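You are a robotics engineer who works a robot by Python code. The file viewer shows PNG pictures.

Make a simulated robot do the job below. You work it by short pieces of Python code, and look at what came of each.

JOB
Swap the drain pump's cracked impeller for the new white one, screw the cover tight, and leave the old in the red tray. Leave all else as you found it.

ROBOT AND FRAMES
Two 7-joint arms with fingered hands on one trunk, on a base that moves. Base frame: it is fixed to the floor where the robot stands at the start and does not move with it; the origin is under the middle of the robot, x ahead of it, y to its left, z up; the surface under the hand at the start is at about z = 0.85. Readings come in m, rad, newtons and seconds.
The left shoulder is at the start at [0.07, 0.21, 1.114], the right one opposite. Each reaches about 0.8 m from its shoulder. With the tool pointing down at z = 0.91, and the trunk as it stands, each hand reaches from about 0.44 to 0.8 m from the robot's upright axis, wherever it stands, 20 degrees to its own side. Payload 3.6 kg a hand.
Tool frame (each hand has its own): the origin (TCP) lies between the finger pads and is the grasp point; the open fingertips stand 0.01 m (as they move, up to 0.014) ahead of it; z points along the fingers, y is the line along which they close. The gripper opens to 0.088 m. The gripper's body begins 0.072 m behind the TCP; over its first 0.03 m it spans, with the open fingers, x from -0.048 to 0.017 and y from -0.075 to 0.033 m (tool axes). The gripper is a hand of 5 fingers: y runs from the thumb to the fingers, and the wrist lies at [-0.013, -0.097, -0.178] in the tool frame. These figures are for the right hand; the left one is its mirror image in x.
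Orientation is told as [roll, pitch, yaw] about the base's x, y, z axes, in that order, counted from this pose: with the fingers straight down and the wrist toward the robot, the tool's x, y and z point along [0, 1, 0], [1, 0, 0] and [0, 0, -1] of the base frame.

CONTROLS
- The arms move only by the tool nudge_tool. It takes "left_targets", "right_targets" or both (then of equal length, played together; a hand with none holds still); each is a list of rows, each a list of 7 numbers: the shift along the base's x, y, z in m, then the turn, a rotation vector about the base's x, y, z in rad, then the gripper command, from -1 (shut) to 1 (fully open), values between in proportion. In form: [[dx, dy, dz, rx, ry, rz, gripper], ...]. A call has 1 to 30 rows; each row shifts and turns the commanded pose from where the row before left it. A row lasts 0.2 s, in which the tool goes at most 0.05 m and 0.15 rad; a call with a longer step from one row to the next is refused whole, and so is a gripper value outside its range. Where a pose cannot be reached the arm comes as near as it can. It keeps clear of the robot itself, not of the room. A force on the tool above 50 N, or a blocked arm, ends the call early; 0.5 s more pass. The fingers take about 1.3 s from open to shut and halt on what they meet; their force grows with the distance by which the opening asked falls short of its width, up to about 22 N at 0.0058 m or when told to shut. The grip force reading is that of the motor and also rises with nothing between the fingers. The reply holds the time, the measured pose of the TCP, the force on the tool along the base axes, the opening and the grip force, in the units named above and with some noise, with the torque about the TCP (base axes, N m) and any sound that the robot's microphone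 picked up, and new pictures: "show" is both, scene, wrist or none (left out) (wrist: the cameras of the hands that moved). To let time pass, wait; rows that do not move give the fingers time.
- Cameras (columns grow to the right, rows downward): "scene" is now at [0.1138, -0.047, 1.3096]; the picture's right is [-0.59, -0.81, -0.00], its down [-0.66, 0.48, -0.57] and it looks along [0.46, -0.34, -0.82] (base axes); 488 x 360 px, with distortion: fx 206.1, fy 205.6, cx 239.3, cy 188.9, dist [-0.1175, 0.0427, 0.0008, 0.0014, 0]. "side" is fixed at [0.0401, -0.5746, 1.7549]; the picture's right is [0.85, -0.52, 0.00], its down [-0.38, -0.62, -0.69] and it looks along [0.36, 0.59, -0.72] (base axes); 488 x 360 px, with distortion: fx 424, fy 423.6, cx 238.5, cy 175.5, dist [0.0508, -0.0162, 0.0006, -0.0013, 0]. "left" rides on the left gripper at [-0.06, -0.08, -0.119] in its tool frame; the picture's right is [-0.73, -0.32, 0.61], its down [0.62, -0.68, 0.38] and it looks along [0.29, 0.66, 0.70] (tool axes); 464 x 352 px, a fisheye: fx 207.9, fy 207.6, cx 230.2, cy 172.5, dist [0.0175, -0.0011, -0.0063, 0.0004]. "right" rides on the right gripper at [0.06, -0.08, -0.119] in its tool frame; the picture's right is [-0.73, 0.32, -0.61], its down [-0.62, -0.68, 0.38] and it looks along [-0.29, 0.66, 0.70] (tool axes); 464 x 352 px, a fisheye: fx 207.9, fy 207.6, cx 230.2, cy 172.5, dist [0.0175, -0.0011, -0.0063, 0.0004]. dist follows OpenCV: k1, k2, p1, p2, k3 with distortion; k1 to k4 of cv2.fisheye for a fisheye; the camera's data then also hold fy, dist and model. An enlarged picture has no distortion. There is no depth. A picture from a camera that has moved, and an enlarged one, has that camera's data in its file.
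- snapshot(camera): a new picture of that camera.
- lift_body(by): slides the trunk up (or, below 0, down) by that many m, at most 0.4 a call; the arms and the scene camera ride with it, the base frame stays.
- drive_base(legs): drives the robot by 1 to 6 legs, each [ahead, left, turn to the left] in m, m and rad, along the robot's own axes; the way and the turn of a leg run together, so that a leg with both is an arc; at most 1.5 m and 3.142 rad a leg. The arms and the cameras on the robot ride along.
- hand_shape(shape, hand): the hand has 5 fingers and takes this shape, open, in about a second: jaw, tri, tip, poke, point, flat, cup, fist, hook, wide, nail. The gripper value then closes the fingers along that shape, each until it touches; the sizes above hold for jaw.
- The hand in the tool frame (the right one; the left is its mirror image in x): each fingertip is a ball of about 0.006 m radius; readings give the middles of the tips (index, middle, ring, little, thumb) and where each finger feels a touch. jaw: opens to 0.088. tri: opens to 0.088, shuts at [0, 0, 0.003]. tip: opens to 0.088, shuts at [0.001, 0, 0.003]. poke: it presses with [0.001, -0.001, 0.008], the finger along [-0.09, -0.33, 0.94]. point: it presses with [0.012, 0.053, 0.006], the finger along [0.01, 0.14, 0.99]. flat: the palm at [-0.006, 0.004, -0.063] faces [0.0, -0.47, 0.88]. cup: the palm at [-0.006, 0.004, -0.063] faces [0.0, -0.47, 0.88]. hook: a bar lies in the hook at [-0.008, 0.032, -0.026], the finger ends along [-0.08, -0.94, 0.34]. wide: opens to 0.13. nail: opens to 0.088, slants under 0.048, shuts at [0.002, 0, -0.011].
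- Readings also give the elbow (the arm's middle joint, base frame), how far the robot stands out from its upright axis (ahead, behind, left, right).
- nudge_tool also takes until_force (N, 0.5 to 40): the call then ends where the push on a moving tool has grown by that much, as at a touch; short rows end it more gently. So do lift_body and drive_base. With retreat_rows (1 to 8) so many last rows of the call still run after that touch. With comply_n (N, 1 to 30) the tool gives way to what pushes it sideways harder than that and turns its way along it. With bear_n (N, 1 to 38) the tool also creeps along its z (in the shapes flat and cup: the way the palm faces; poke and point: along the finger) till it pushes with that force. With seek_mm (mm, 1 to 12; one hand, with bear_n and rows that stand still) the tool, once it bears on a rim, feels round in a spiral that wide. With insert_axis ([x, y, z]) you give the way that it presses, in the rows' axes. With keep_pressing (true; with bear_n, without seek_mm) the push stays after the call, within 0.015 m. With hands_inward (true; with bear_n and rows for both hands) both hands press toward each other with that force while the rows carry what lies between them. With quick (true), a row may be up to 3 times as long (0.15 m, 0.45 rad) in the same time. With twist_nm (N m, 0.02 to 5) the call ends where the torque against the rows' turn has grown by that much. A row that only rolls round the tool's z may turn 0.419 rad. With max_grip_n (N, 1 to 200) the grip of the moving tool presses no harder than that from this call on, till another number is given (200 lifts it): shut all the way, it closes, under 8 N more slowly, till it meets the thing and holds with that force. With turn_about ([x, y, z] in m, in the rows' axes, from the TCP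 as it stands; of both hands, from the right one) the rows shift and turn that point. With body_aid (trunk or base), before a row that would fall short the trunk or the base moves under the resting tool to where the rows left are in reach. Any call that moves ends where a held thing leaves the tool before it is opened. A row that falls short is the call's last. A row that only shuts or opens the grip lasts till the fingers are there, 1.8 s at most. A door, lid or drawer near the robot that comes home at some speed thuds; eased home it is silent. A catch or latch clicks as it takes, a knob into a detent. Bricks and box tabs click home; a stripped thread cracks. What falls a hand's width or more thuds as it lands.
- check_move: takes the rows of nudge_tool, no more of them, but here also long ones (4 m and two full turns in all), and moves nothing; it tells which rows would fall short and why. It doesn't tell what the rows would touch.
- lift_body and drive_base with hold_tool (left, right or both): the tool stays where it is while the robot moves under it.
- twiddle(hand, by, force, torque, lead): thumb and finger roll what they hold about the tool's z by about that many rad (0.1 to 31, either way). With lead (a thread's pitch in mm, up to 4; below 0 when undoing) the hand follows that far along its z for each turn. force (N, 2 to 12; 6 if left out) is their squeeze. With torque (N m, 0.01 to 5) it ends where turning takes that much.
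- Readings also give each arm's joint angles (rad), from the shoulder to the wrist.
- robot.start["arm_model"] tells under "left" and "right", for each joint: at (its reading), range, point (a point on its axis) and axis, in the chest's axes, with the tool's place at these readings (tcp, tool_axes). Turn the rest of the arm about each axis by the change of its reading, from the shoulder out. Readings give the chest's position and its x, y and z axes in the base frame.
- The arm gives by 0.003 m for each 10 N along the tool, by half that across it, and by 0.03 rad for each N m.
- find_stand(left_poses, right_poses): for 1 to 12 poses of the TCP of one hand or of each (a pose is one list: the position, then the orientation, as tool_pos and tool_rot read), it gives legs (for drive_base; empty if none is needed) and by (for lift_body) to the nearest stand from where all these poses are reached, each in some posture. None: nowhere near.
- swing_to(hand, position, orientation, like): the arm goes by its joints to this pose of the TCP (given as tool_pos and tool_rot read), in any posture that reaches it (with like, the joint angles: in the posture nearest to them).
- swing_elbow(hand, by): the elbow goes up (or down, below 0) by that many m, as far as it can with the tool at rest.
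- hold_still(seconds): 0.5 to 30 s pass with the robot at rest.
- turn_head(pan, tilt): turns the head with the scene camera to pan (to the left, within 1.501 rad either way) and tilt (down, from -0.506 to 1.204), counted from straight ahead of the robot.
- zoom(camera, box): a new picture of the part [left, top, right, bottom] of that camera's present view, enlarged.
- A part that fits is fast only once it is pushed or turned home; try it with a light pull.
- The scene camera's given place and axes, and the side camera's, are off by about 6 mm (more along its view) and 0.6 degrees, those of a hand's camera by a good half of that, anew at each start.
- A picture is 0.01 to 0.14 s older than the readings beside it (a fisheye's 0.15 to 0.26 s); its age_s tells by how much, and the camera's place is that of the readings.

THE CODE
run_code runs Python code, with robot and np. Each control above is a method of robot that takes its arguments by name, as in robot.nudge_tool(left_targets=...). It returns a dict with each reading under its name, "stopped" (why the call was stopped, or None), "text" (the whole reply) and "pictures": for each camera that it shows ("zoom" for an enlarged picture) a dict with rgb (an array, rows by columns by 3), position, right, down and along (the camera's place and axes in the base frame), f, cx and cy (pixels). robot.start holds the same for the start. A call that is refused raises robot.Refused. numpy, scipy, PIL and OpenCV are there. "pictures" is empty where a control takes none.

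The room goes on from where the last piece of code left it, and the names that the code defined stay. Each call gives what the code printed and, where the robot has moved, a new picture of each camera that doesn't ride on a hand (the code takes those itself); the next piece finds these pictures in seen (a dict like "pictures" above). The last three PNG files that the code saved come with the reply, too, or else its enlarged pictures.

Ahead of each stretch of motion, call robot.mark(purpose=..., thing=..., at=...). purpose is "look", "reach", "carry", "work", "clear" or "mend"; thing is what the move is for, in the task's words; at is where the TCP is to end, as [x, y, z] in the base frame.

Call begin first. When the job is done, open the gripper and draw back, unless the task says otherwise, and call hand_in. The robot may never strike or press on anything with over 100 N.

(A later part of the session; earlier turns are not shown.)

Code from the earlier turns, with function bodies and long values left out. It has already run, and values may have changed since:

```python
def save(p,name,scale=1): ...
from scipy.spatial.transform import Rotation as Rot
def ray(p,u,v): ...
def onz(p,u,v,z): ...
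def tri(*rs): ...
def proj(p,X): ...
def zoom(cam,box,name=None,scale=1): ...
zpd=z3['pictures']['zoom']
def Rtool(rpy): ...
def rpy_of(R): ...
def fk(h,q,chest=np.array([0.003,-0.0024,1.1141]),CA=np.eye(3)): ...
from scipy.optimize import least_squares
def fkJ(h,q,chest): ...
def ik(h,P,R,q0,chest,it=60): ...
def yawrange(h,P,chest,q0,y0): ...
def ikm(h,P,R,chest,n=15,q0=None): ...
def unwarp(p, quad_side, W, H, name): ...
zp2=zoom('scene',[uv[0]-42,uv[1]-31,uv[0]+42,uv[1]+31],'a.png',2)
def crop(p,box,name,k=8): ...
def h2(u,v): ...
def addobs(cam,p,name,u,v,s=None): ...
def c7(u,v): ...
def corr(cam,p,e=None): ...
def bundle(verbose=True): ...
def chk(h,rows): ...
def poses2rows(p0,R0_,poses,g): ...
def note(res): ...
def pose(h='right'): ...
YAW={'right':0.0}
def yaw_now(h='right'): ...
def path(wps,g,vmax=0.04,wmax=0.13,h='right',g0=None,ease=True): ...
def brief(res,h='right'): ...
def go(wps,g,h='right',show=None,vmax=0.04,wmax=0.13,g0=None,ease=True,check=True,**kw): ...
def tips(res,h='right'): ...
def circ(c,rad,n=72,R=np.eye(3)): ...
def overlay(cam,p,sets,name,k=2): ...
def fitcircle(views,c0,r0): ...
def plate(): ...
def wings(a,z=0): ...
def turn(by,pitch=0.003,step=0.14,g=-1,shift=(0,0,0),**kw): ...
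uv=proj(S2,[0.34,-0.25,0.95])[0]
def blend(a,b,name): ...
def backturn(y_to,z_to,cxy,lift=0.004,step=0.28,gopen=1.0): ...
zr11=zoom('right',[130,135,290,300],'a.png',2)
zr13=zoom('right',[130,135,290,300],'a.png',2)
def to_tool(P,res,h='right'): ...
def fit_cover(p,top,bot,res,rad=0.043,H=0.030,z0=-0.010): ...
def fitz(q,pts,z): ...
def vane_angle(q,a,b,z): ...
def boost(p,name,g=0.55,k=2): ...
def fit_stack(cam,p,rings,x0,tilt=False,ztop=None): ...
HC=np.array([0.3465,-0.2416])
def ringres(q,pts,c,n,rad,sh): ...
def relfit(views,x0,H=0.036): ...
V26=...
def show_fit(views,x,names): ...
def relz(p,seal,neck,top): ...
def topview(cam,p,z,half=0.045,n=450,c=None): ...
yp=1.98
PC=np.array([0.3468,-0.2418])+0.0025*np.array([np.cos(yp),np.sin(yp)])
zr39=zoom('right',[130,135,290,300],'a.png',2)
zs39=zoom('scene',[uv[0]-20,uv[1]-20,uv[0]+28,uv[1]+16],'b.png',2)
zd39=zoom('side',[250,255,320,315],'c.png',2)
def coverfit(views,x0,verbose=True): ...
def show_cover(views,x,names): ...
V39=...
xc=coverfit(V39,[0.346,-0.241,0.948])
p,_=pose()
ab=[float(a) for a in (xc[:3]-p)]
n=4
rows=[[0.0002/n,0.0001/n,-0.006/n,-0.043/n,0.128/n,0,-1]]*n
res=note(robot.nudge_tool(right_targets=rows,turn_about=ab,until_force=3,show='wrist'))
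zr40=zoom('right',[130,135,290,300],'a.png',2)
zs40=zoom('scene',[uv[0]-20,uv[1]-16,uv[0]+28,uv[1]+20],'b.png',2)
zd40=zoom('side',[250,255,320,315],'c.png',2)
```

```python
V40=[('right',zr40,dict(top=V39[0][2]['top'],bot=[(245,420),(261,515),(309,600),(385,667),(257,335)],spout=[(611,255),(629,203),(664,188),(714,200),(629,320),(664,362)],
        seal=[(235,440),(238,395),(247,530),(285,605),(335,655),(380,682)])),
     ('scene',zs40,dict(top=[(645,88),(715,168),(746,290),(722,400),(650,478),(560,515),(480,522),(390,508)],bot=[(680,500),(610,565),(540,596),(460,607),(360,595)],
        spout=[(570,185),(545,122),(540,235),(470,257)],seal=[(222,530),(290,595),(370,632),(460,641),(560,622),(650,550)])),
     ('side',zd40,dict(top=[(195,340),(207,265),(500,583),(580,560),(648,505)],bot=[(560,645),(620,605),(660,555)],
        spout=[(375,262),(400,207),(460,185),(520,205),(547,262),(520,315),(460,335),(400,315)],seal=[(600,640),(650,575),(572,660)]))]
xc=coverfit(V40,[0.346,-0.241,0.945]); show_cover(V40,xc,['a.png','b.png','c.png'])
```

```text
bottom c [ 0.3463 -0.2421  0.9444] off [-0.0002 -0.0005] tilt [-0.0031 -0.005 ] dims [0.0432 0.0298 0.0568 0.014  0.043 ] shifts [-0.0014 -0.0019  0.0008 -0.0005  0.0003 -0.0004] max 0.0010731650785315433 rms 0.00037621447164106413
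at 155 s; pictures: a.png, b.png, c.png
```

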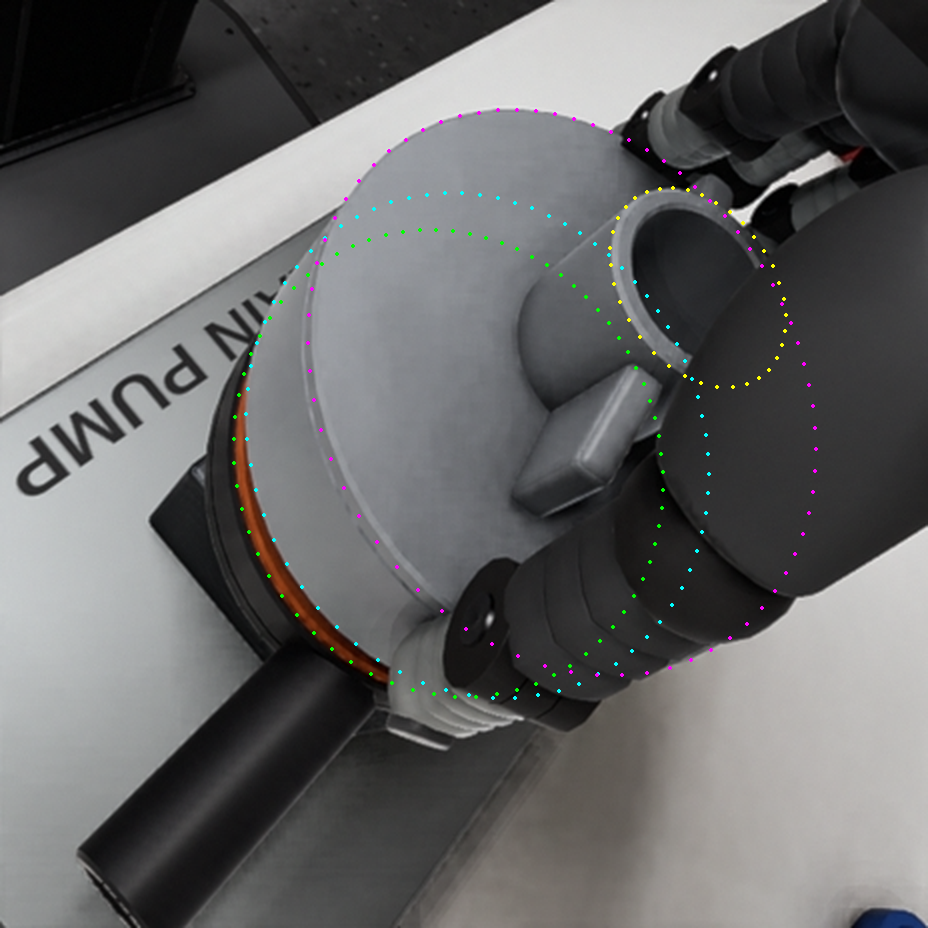

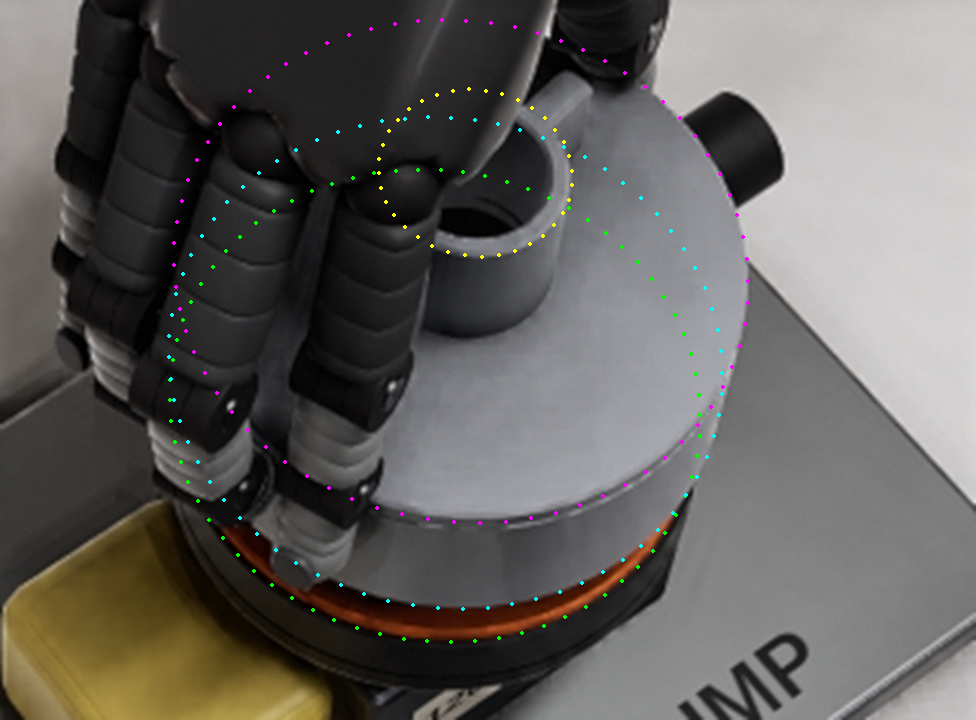

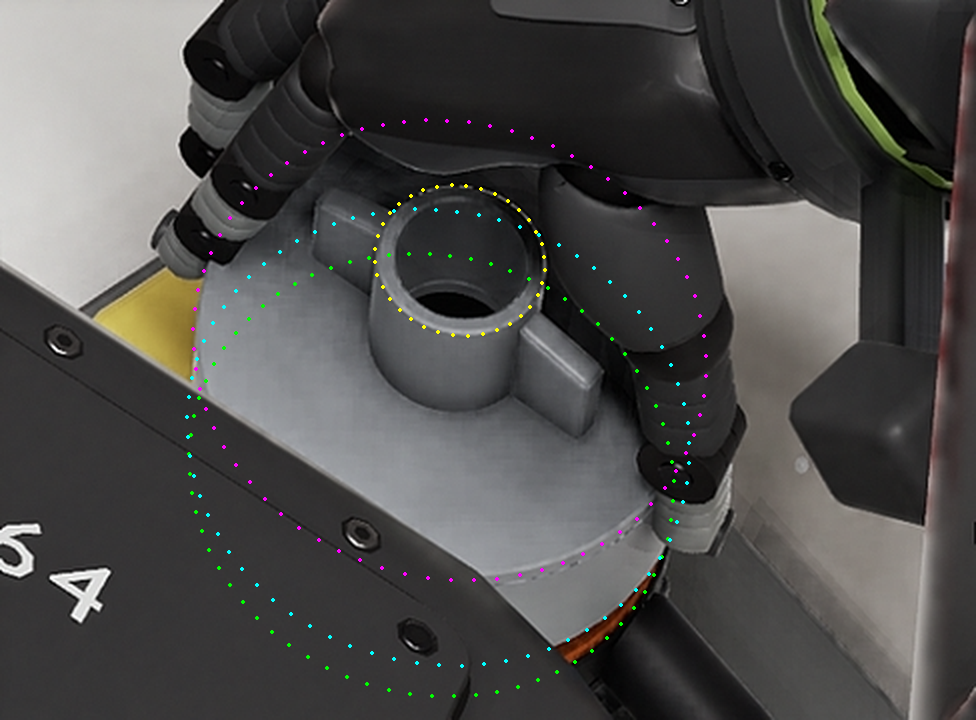

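```python
AXoff=xc[:2]-pose()[0][:2]; print(AXoff)
res=note(robot.nudge_tool(right_targets=[[0.0001,0.0003,-0.001,0,0,0,-1]]+[[0,0,-0.001,0,0,0,-1]]*13,until_force=5,show='wrist')); brief(res); print(res['right_fingertips'])
zr41=zoom('right',[130,135,290,300],'a.png',2); RES41=res
zs41=zoom('scene',[uv[0]-20,uv[1]-16,uv[0]+28,uv[1]+20],'b.png',2)
zd41=zoom('side',[250,255,320,315],'c.png',2)
```

```text
[-0.0011 -0.0006]
t 156.7 stopped stopped in row 8 (right hand): the force on the tool changed by as much as was asked; the commanded pose now lies on the row's line, as far along as the tool got | pos [0.3477, -0.2401, 0.9623] rot [0.133, -0.025, 1.976] F [-0.4, 1.3, 0.9] T [0.05, 0.03, 0.03] w 0.0769 gf 22.4
    right_touch: [[0.0049, 0.0385, -0.0055], [-0.0082, 0.039, 0.0042], [-0.02, 0.0344, -0.0003], -, [0.0013, -0.0454, -0.0076]]
    right joints allow a turn about the tool's z of: [2.094, -2.269]
    stopped in row 8 (right hand): the force on the tool changed by as much as was asked; the commanded pose now lies on the row's line, as far along as the tool got
[[0.0047, 0.0449, 0.0047], [-0.0084, 0.0424, 0.0042], [-0.0231, 0.0369, 0.0006], [-0.0363, 0.0409, -0.0123], [-0.0003, -0.0487, 0.0006]]
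at 157 s; pictures: scene, side, a.png, b.png, c.png
```

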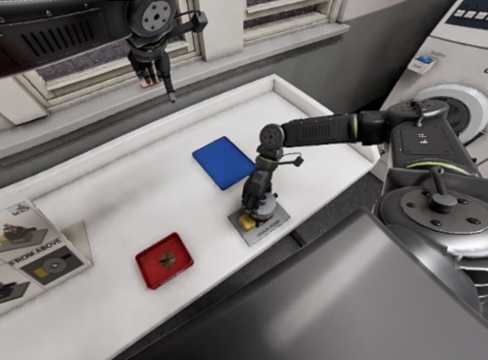

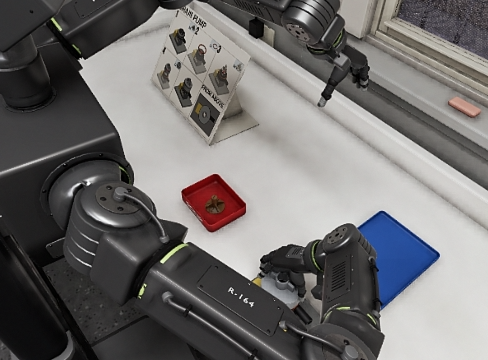

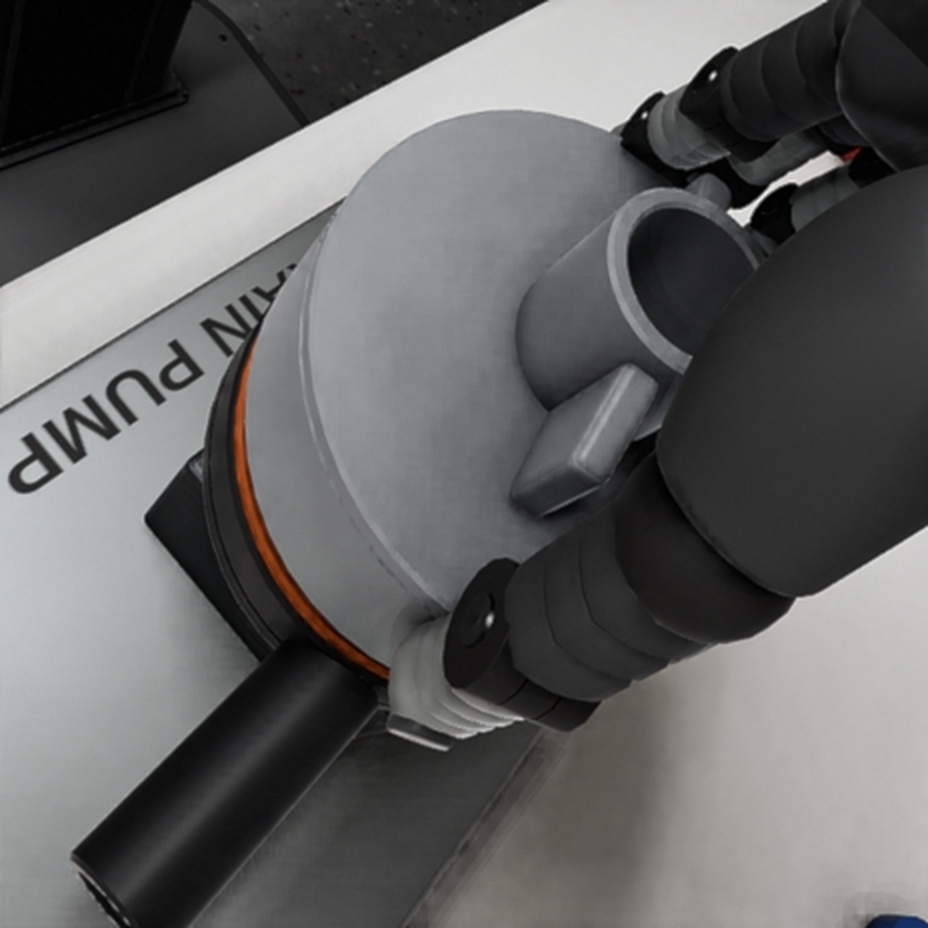

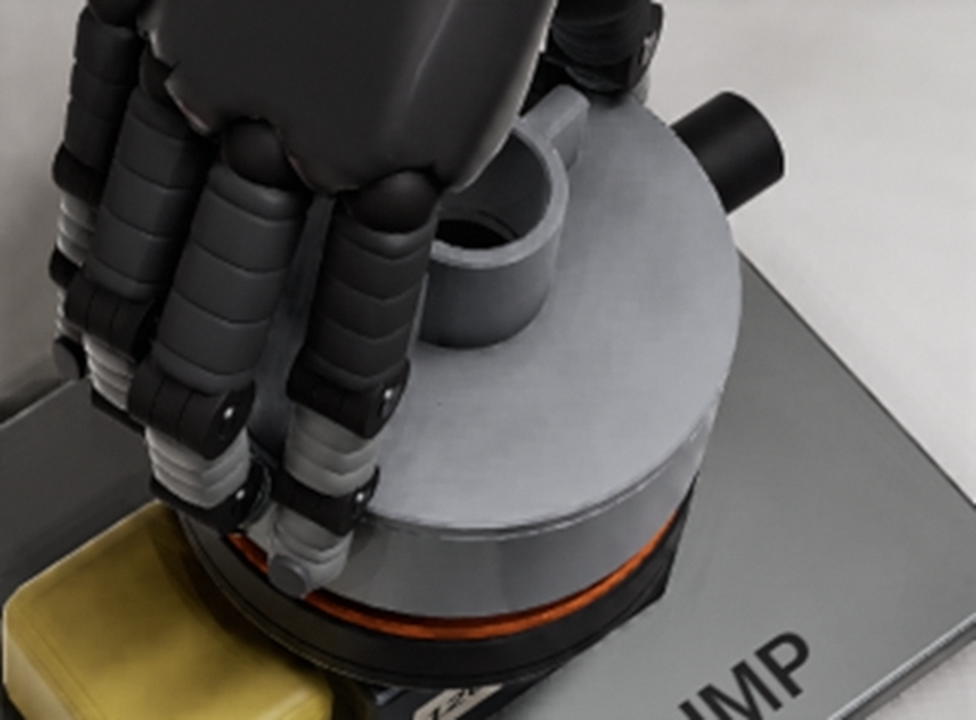

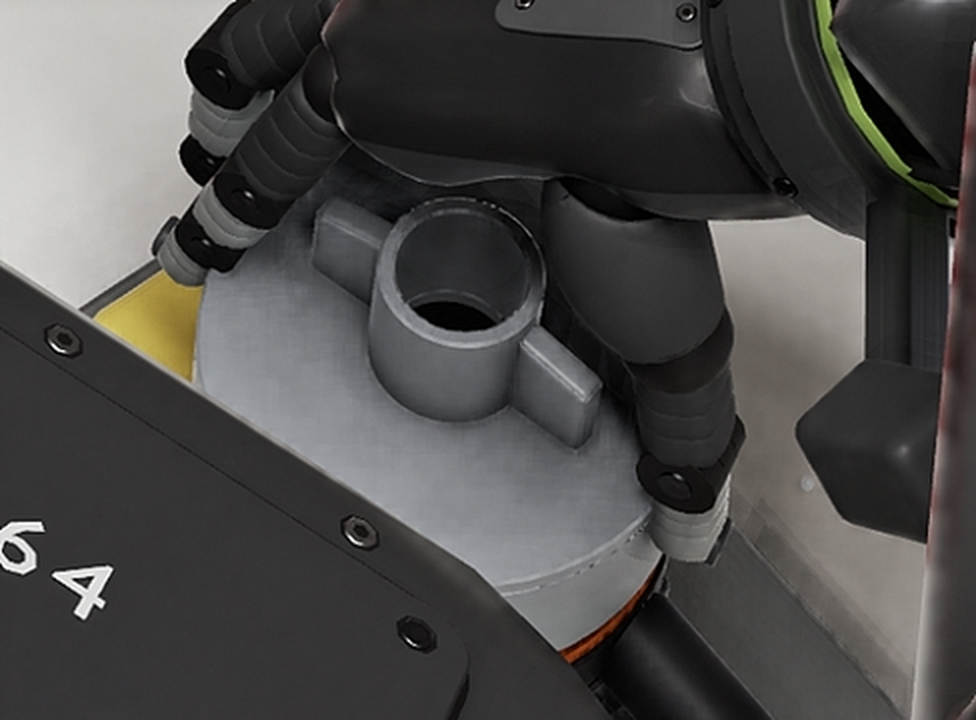

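```python
V41=[('right',zr41,dict(top=[(500,110),(430,129),(368,173),(328,233),(307,320),(317,420),(362,520),(428,597),(600,126)],bot=[(245,420),(261,515),(309,600),(385,667),(256,335)],spout=[(607,255),(626,202),(662,187),(712,199),(625,320),(661,362)],
        seal=[(233,440),(237,392),(245,530),(283,604),(333,654),(380,682)])),
     ('scene',zs41,dict(top=[(640,98),(710,178),(742,298),(718,408),(647,487),(558,524),(478,531),(388,517)],bot=[(678,505),(608,573),(540,604),(460,616),(360,605)],
        spout=[(567,195),(541,131),(537,245),(468,266)],seal=[(228,540),(290,595),(370,632),(460,641),(560,622),(650,550)])),
     ('side',zd41,dict(top=[(195,345),(206,275),(502,592),(580,569),(646,515)],bot=[(563,650),(620,611),(658,562)],
        spout=[(375,274),(400,219),(460,197),(520,217),(547,274),(520,327),(460,347),(400,327)],seal=[(600,640),(650,575),(572,660)]))]
xc=coverfit(V41,[0.346,-0.241,0.942])
# the cover at the start (tight), by the same fit
V00=[('scene',zp2,dict(top=[(350,330),(400,232),(510,196),(620,238),(675,345),(630,445),(510,480),(400,435)],spout=[(467,284),(573,284),(520,237),(520,331)])),
     ('side',zpd,dict(top=[(371,240),(420,138),(540,101),(660,150),(710,270),(660,375),(540,412),(430,372)],spout=[(491,198),(603,198),(547,148),(547,249)],bot=[(400,390),(470,448),(550,464),(620,450)]))]
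x00=coverfit(V00,[0.346,-0.241,0.93])
print(onz(corr('side',zd41),*h2(461,273),xc[2]+xc[7]),onz(corr('side',zpd),*h2(547,198),x00[2]+x00[7]))
```

```text
bottom c [ 0.3466 -0.2415  0.9415] off [0.0001 0.0001] tilt [ 0.0103 -0.0081] dims [0.0432 0.0299 0.0567 0.0139 0.043 ] shifts [ 0.0004 -0.0011  0.0009 -0.0007  0.0002 -0.0007] max 0.00109186468272688 rms 0.00038531545343945586
bottom c [ 0.3482 -0.2433  0.9298] off [ 0.0017 -0.0017] tilt [ 0.0116 -0.0172] dims [0.043  0.0299 0.0567 0.0138 0.0431] shifts [ 0.0009 -0.0005  0.0019  0.0019] max 0.0010153452761742163 rms 0.0003931016924626825
[ 0.3455 -0.2431  0.9983] [ 0.3469 -0.2409  0.9865]
at 157 s; pictures: none, as the robot has not moved
```

```python
def gapfit(p,top,bot,seal):
    q=corr('right',p); Z=np.array([0,0,1.])
    def f(x):
        sh=x[1:3]
        return np.r_[ringres(q,seal,np.r_[HC,0.930],Z,0.0422,sh),ringres(q,bot,np.r_[HC,x[0]],Z,0.043,sh),ringres(q,top,np.r_[HC,x[0]+0.030],Z,0.043,sh)]
    s=least_squares(f,[0.938,0,0]); return s.x,s.fun.std()
print('738',gapfit(zr13,[(530,87),(460,105),(400,160),(355,260),(350,380),(385,490),(455,590),(630,108)],[(262,400),(278,505),(325,590),(400,655),(275,305)],[(238,420),(250,335),(280,270),(252,515),(305,605),(390,660)]))
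print('681',gapfit(zr11,[(520,102),(450,120),(390,170),(345,265),(338,380),(370,490),(440,592),(615,122)],[(246,420),(262,520),(310,600),(385,660),(262,320)],[(230,420),(243,335),(275,270),(245,515),(295,600),(375,662)]))
print('now',gapfit(zr41,V41[0][2]['top'],V41[0][2]['bot'],V41[0][2]['seal']))
print('wing now',vane_angle(corr('side',zd41),(324,207),(596,380),0.9415+0.049)%180, 'tight',vane_angle(corr('side',zpd),(478,135),(617,292),0.979)%180)
```

```text
738 (array([ 0.9424,  0.0003, -0.0005]), np.float64(0.0003751439721760138))
681 (array([ 0.9407,  0.0011, -0.0004]), np.float64(0.00048210281679793483))
now (array([ 0.9423,  0.0008, -0.0015]), np.float64(0.00021352109015925196))
wing now 111.63105266462158 tight 94.38941954431063
at 157 s; pictures: none, as the robot has not moved
```

```python
C=np.array([0.3467,-0.2412])
robot.mark(purpose='work',thing='screw the drain pump cover on',at=[0.348,-0.241,0.96])
p,_=pose(); off=[float(C[0]-p[0]),float(C[1]-p[1]),0.0]
by=-1.65; n=15
rows=[[0,0,-0.0013,0,0,0,-1],[0,0,-0.0013,0,0,-0.04,-1]]+[[0,0,0.005*by/n/(2*np.pi),0,0,by/n,-1]]*n
print(chk('right',rows))
res=note(robot.nudge_tool(right_targets=rows,turn_about=off,twist_nm=0.5,show='wrist')); YAW['right']+=by if not res['stopped'] else by/2; yaw_now(); brief(res); print(res['right_fingertips'])
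zr42=zoom('right',[130,135,290,300],'a.png',2); RES42=res
zs42=zoom('scene',[uv[0]-20,uv[1]-16,uv[0]+28,uv[1]+20],'b.png',2)
zd42=zoom('side',[250,255,320,315],'c.png',2)
```

```text
every row is in reach
t 160.5 stopped None | pos [0.3502, -0.2429, 0.9598] rot [0.138, -0.025, 0.286] F [7.3, -1.2, 6.6] T [0.07, -0.2, 0.06] w 0.0768 gf 21.6
    right_touch: [[0.0049, 0.0389, -0.0064], [-0.008, 0.0387, 0.0041], [-0.0199, 0.0348, 0.0014], -, [0.0004, -0.045, -0.007]]
    right joints allow a turn about the tool's z of: [0.698, -0.175]
[[0.0039, 0.0451, 0.0036], [-0.0084, 0.0424, 0.0042], [-0.0244, 0.0372, 0.0003], [-0.0363, 0.0409, -0.0123], [-0.0001, -0.05, 0.0009]]
at 161 s; pictures: scene, side, a.png, b.png, c.png
```

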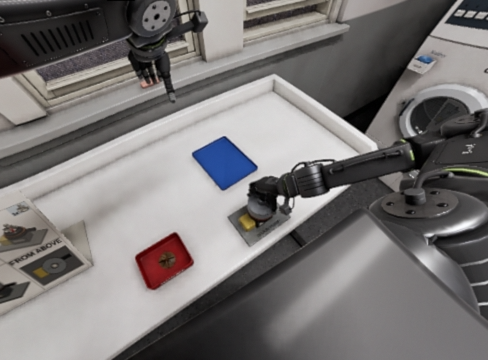

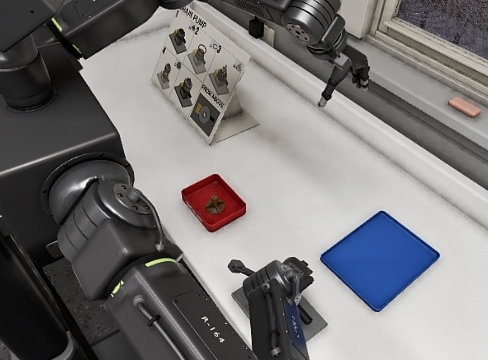

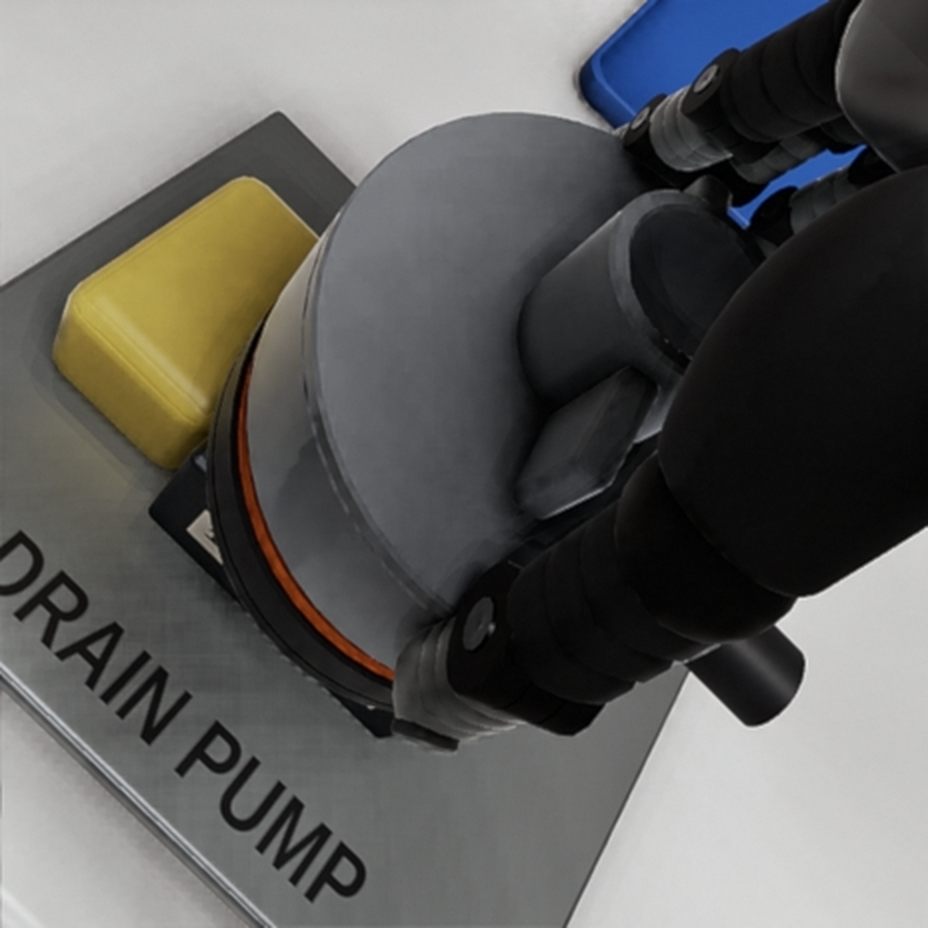

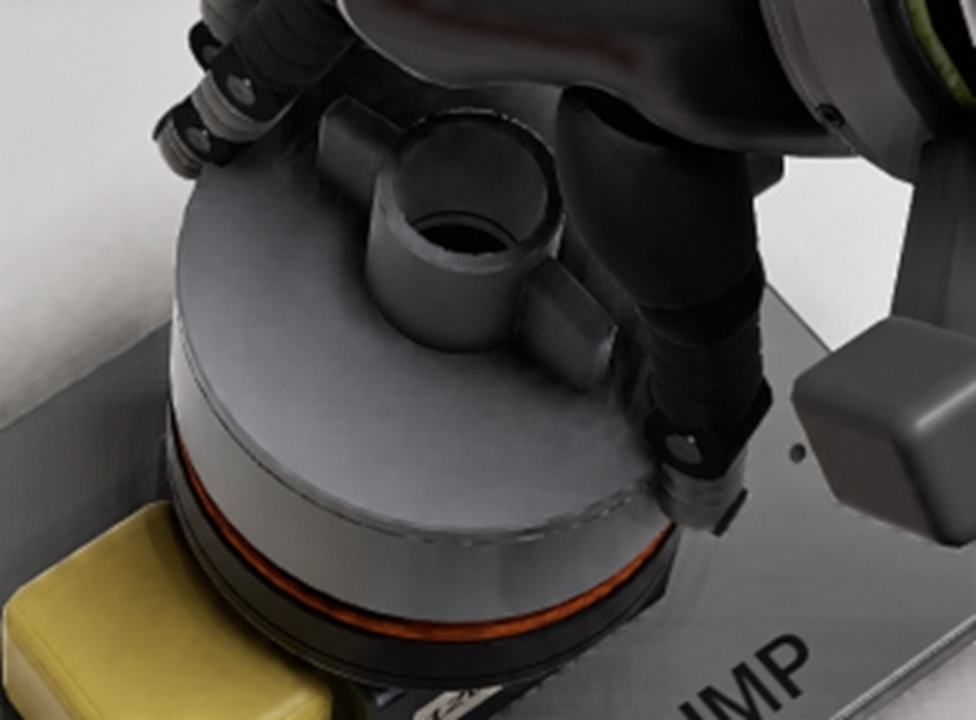

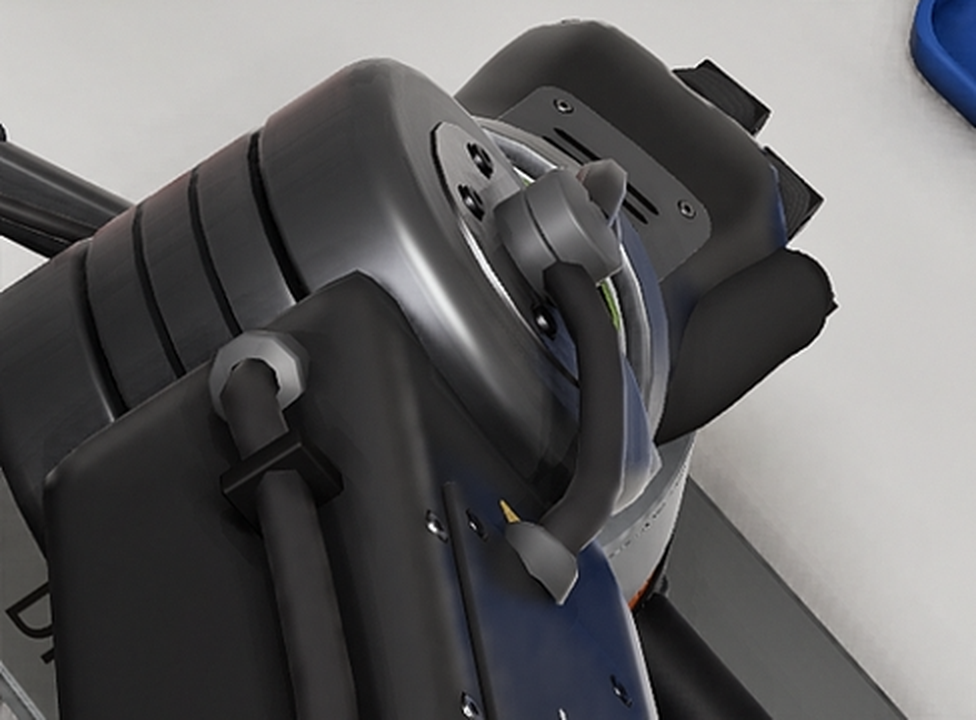

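```python
TURNED=1.69
def regrip(y_to,P,step=0.28,lift=0.004):
    res=note(robot.nudge_tool(right_targets=[[0,0,0.002,0,0,0,1]]))
    p,R=pose(); y=yaw_now(); by=y_to-y
    rv=Rot.from_matrix(Rtool([0,0,y])@R.T).as_rotvec()
    s=np.sign(by)*0.11
    mid=np.array([0.3468,-0.2420,P[2]+lift]); d=(mid-p)/2
    Rm=Rot.from_rotvec([0,0,s])
    R1=Rot.from_rotvec([0,0,s]).as_matrix()@Rot.from_rotvec(rv/2).as_matrix()@R
    poses=[(p+d,R1),(mid,Rtool([0,0,y+2*s]))]
    n=int(np.ceil(abs(by-3*s)/step))
    poses+=[(mid,Rtool([0,0,y+2*s+(by-3*s)*(i+1)/n])) for i in range(n)]
    poses.append((np.array(P),Rtool([0,0,y_to])))
    rows=poses2rows(p,R,poses,1)
    for r_ in rows[2:-1]: r_[3]=r_[4]=0.0
    t=chk('right',rows)
    if not t.startswith('every'): print(t); return None
    res=note(robot.nudge_tool(right_targets=rows)); YAW['right']=y_to; yaw_now(); brief(res)
    if res['stopped'] or np.linalg.norm(res['right_force'])>3: return None
    p,R=pose(); rv=Rot.from_matrix(Rtool([0,0,y_to])@R.T).as_rotvec()
    res=note(robot.nudge_tool(right_targets=[[*map(float,0.7*(np.array(P)-p)),float(0.7*rv[0]),float(0.7*rv[1]),0,0.85]]+[[0,0,0,0,0,0,-1]]*3)); brief(res); print(res['right_fingertips'])
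    return res
robot.mark(purpose='work',thing='screw the drain pump cover on',at=[0.3488,-0.2445,0.957])
res=regrip(4.5,[0.3486,-0.2443,0.9565])
zd43=zoom('side',[250,255,320,315],'a.png',2)
```

```text
t 165.4 stopped None | pos [0.3469, -0.2425, 0.9564] rot [-0.003, 0.006, -1.779] F [0.5, -1.1, 0.7] T [0.03, 0.01, -0.03] w 0.1298 gf 0.0
    right joints allow a turn about the tool's z of: [3.142, -0.175]
t 168.3 stopped None | pos [0.3486, -0.2443, 0.9569] rot [-0.003, 0.008, -1.781] F [2.9, 1.9, 2.6] T [0.05, -0.04, -0.01] w 0.0758 gf 22.1
    left_mean force: [-0.13, -0.13, 0.04]
    right_mean force: [1.16, 1.9, 2.37]
    right_touch: [[0.0051, 0.0404, -0.0109], [-0.0096, 0.0397, 0.0025], [-0.0214, 0.0359, -0.0003], -, [0.0013, -0.0435, -0.0103]]
    right joints allow a turn about the tool's z of: [3.142, -0.175]
[[0.0057, 0.0443, 0.0027], [-0.0096, 0.0432, 0.0033], [-0.0228, 0.0401, 0.0005], [-0.035, 0.0362, -0.0101], [0.0013, -0.0494, 0.0008]]
at 168 s; pictures: scene, side, a.png
```

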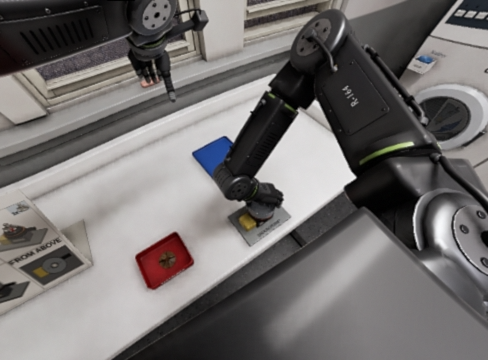

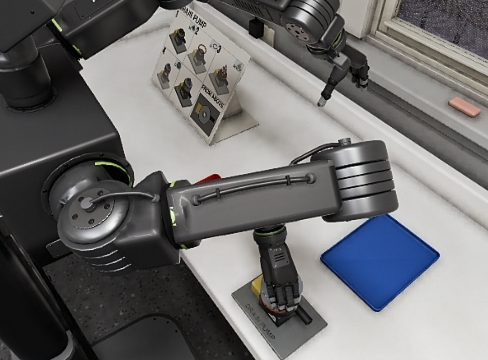

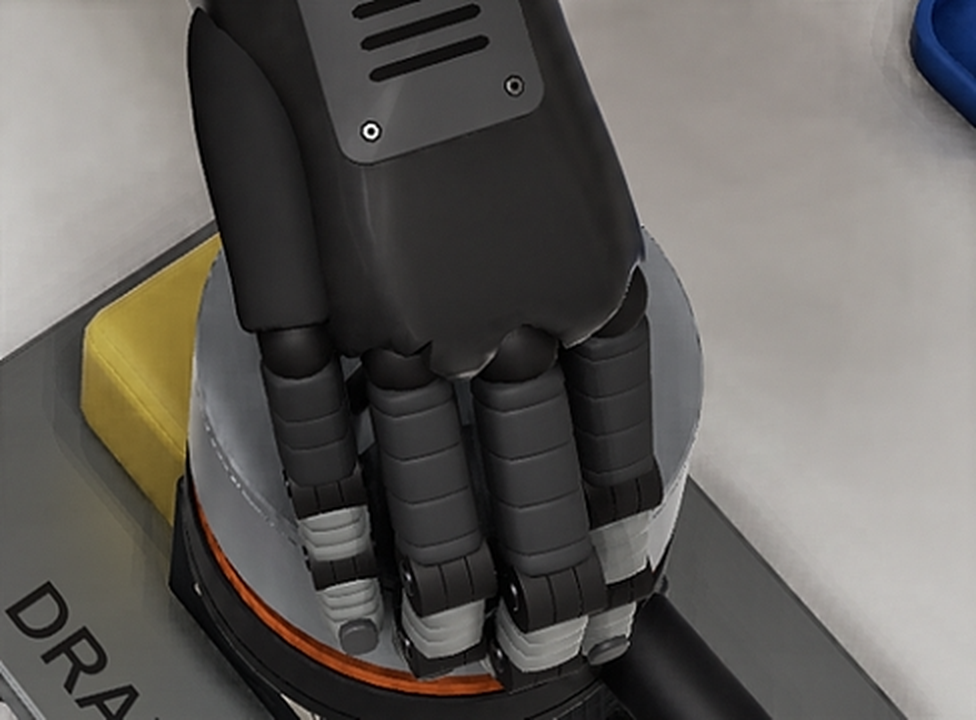

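```python
C=np.array([0.348,-0.2424])
res=turn(-3.95,pitch=0.005,step=0.14,shift=(-0.0005,0.0005,0),twist_nm=0.6,show='wrist')
if not res['stopped']: TURNED+=3.95
zs44=zoom('scene',[uv[0]-20,uv[1]-16,uv[0]+28,uv[1]+20],'b.png',2)
zr44=zoom('right',[130,135,290,300],'a.png',2)
```

```text
t 174.7 stopped None | pos [0.3481, -0.2403, 0.9566] rot [0.009, 0.001, 0.556] F [-1.3, 3.1, 5.9] T [-0.1, 0.07, 0.03] w 0.0837 gf 21.6
    right_touch: [[0.0042, 0.0414, -0.0091], [-0.0079, 0.0396, 0.003], [-0.0212, 0.0356, -0.0003], -, [-0.0005, -0.0438, -0.0083]]
    right joints allow a turn about the tool's z of: [0.873, -0.175]
   yaw 0.556 tips [[0.0052, 0.0453, 0.0032], [-0.0088, 0.0442, 0.004], [-0.0228, 0.0401, 0.0005], [-0.0359, 0.0375, -0.0113], [0.0005, -0.0504, 0.0009]]
at 175 s; pictures: scene, side, b.png, a.png
```

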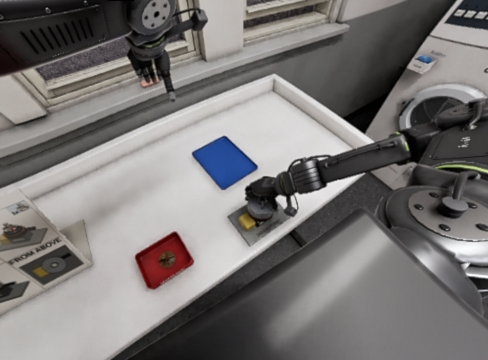

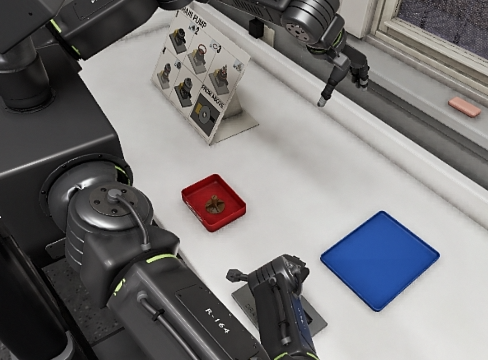

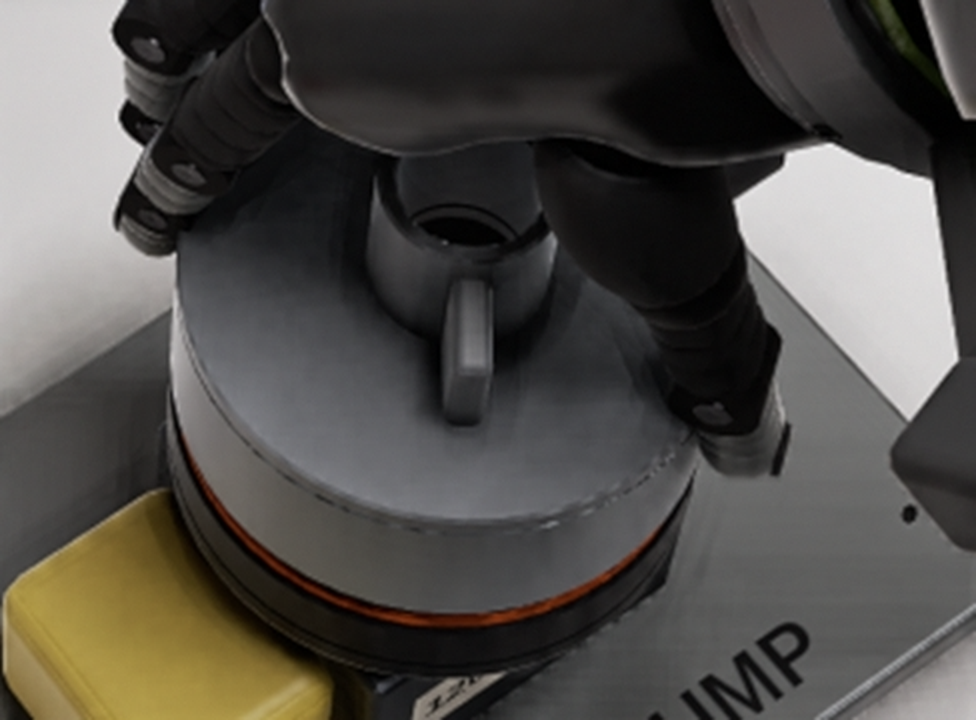

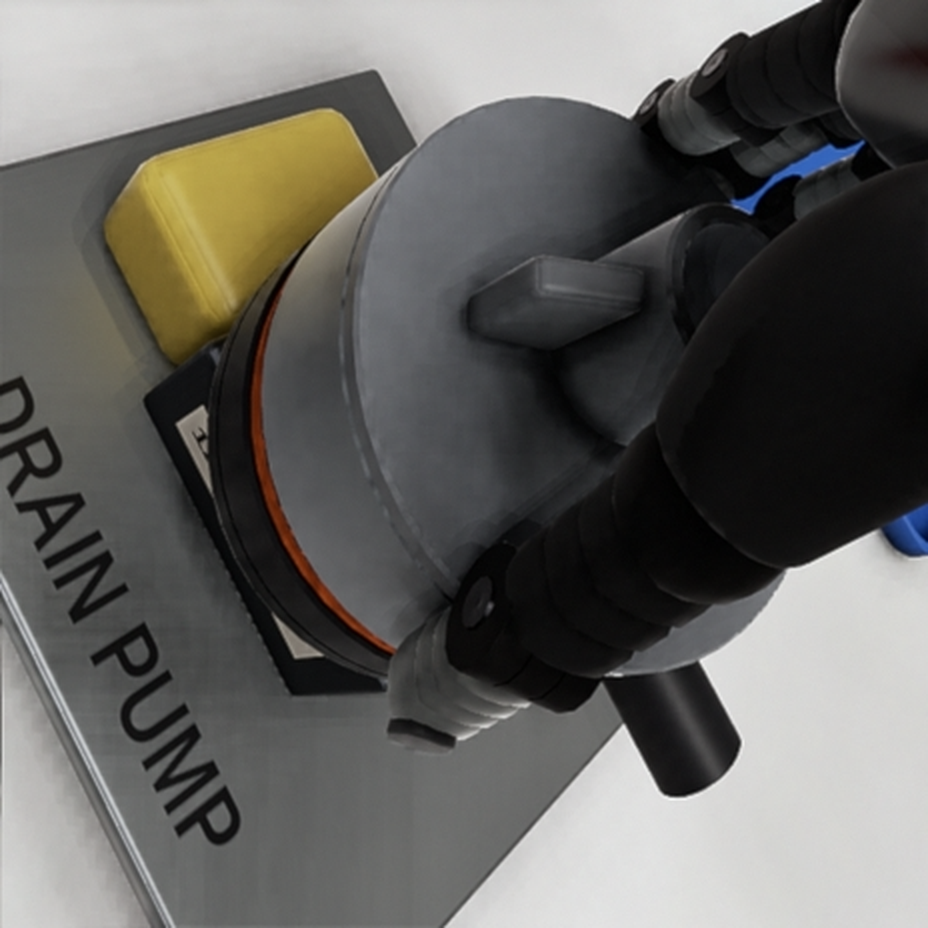

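```python
res=regrip(4.5,[0.3488,-0.2438,0.9528])
if res:
    res=turn(-3.95,pitch=0.005,step=0.14,shift=(-0.0007,0.0007,0),twist_nm=0.6,show='wrist')
    if not res['stopped']: TURNED+=3.95
    zs45=zoom('scene',[uv[0]-20,uv[1]-16,uv[0]+28,uv[1]+20],'b.png',2)
    zr45=zoom('right',[130,135,290,300],'a.png',2)
```

```text
t 179.1 stopped None | pos [0.348, -0.2464, 0.952] rot [-0.009, 0.0, -1.781] F [0.0, -0.6, -0.6] T [0.02, 0.0, 0.01] w 0.1299 gf 0.1
    right joints allow a turn about the tool's z of: [3.142, -0.175]
t 181.8 stopped None | pos [0.3485, -0.2432, 0.9544] rot [0.001, 0.004, -1.782] F [1.2, 0.0, 6.0] T [0.13, -0.07, -0.04] w 0.0785 gf 22.2
    left_mean force: [0.06, -0.03, -0.12]
    right_mean force: [0.52, -1.62, 2.22]
    right_touch: [[0.0056, 0.0401, -0.0105], [-0.0092, 0.041, 0.0028], [-0.0211, 0.0372, -0.0003], -, [0.0011, -0.0435, -0.0111]]
    right joints allow a turn about the tool's z of: [3.142, -0.175]
[[0.0064, 0.048, 0.0034], [-0.0082, 0.0441, 0.0033], [-0.0227, 0.0406, 0.0001], [-0.0359, 0.0397, -0.0121], [0.0015, -0.0487, 0.0026]]
t 188.3 stopped None | pos [0.3482, -0.24, 0.9522] rot [0.004, 0.004, 0.553] F [-0.9, 3.0, 6.4] T [-0.08, 0.04, 0.06] w 0.0841 gf 21.9
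    right_touch: [[0.0052, 0.0407, -0.0118], [-0.0085, 0.0405, 0.0034], [-0.0213, 0.037, 0.0012], -, [0.0006, -0.0432, -0.0099]]
    right joints allow a turn about the tool's z of: [0.873, -0.175]
   yaw 0.553 tips [[0.0045, 0.0469, 0.0033], [-0.0091, 0.0436, 0.0039], [-0.0231, 0.04, 0.0006], [-0.0366, 0.039, -0.0123], [0.0015, -0.0487, 0.0026]]
at 188 s; pictures: scene, side, b.png, a.png
```

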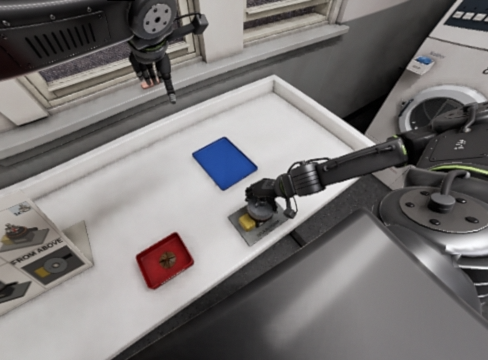

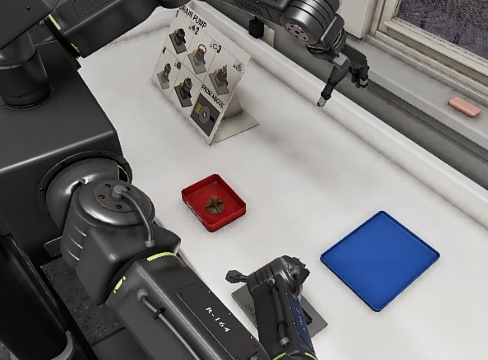

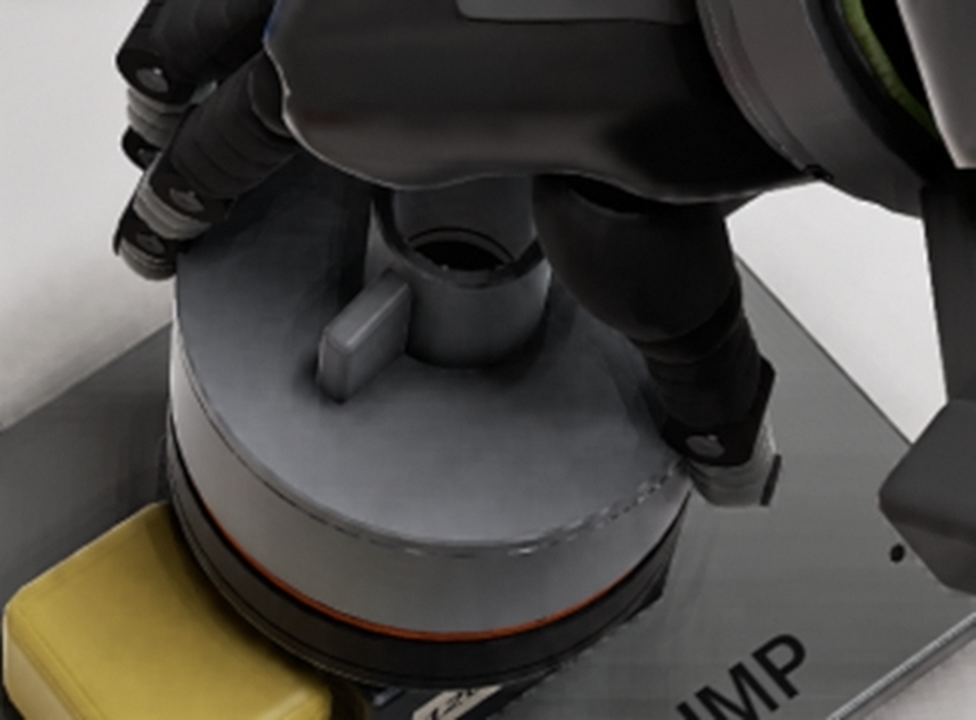

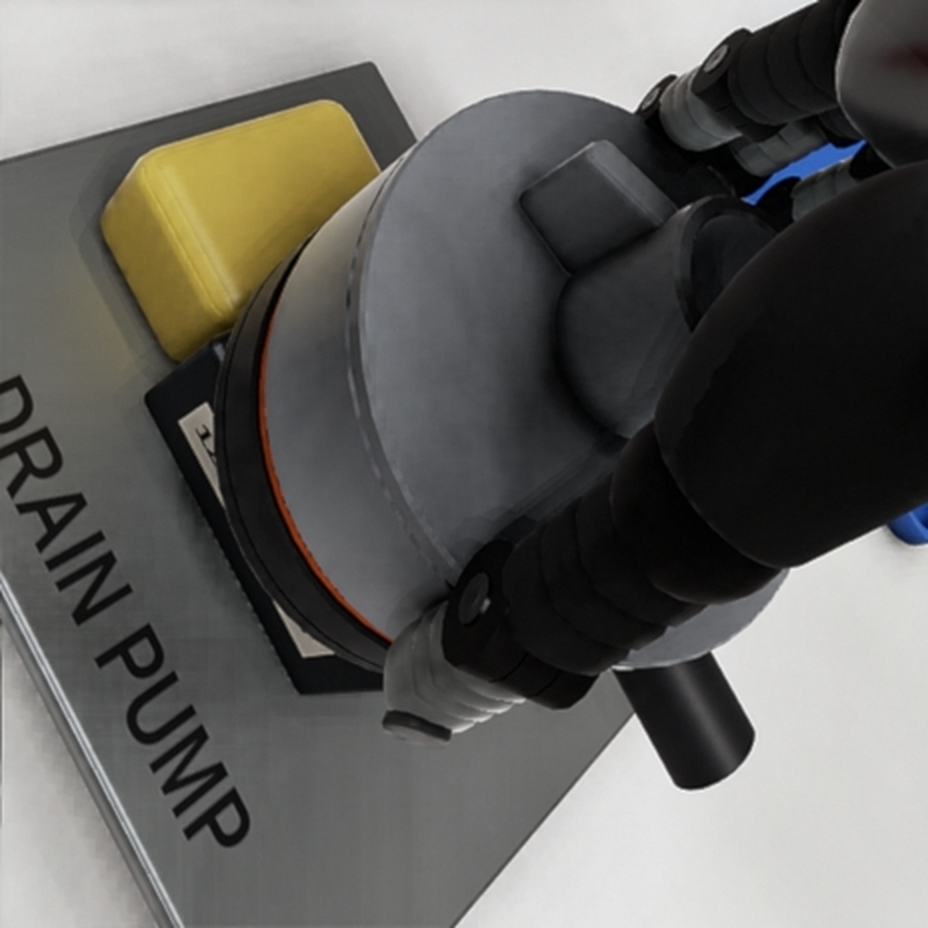

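```python
res=regrip(4.5,[0.3488,-0.2438,0.9495])
if res:
    p,_=pose(); off=[float(C[0]-p[0]),float(C[1]-p[1]),0.0]
    steps=[-0.14]*18+[-0.1,-0.08]+[-0.06]*10
    rows=[[-0.0007*s/sum(steps),0.0007*s/sum(steps),0.005*s/(2*np.pi),0,0,s,-1] for s in steps]
    y0=yaw_now()
    res=note(robot.nudge_tool(right_targets=rows,turn_about=off,twist_nm=0.6,show='wrist')); YAW['right']=1.6; print('yaw',yaw_now(),'turned',y0-YAW['right']); brief(res); print(res['right_fingertips'])
    zs46=zoom('scene',[uv[0]-20,uv[1]-16,uv[0]+28,uv[1]+20],'b.png',2)
    zr46=zoom('right',[130,135,290,300],'a.png',2)
    zd46=zoom('side',[225,255,325,345],'c.png',2)
```

```text
t 192.7 stopped None | pos [0.3461, -0.2457, 0.9498] rot [-0.004, -0.002, -1.778] F [-0.3, 0.0, 0.2] T [0.01, 0.04, -0.01] w 0.1299 gf 0.1
    right joints allow a turn about the tool's z of: [3.142, -0.175]
t 195.7 stopped None | pos [0.3497, -0.2423, 0.9494] rot [-0.003, 0.0, -1.783] F [2.4, -0.5, 5.5] T [-0.03, -0.02, 0.01] w 0.0798 gf 21.9
    left_mean force: [0.08, 0.1, -0.21]
    right_mean force: [0.52, -2.2, 3.56]
    right_touch: [[0.0054, 0.0411, -0.0125], [-0.0083, 0.0411, 0.0026], [-0.0221, 0.0377, -0.0002], -, [-0.0004, -0.043, -0.012]]
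    right joints allow a turn about the tool's z of: [3.142, -0.175]
[[0.0053, 0.0487, 0.0015], [-0.0087, 0.045, 0.0031], [-0.0224, 0.0407, 0.0005], [-0.0363, 0.0419, -0.0132], [0.001, -0.0484, 0.0022]]
yaw 1.214 turned 3.286185307179587
t 202.3 stopped None | pos [0.345, -0.2409, 0.9496] rot [0.001, -0.01, 1.214] F [-0.3, 3.2, 5.9] T [0.04, 0.0, 0.29] w 0.0799 gf 22.0
    right_touch: [[0.0057, 0.0412, -0.0109], [-0.0081, 0.0406, 0.0032], [-0.0205, 0.0384, -0.0002], -, [-0.0016, -0.043, -0.0119]]
    right joints allow a turn about the tool's z of: [0.0, -3.491]
[[0.0063, 0.0487, 0.0029], [-0.0087, 0.045, 0.0031], [-0.0224, 0.0407, 0.0005], [-0.0363, 0.0419, -0.0132], [-0.0024, -0.0496, 0.0017]]
at 202 s; pictures: scene, side, b.png, a.png, c.png
```

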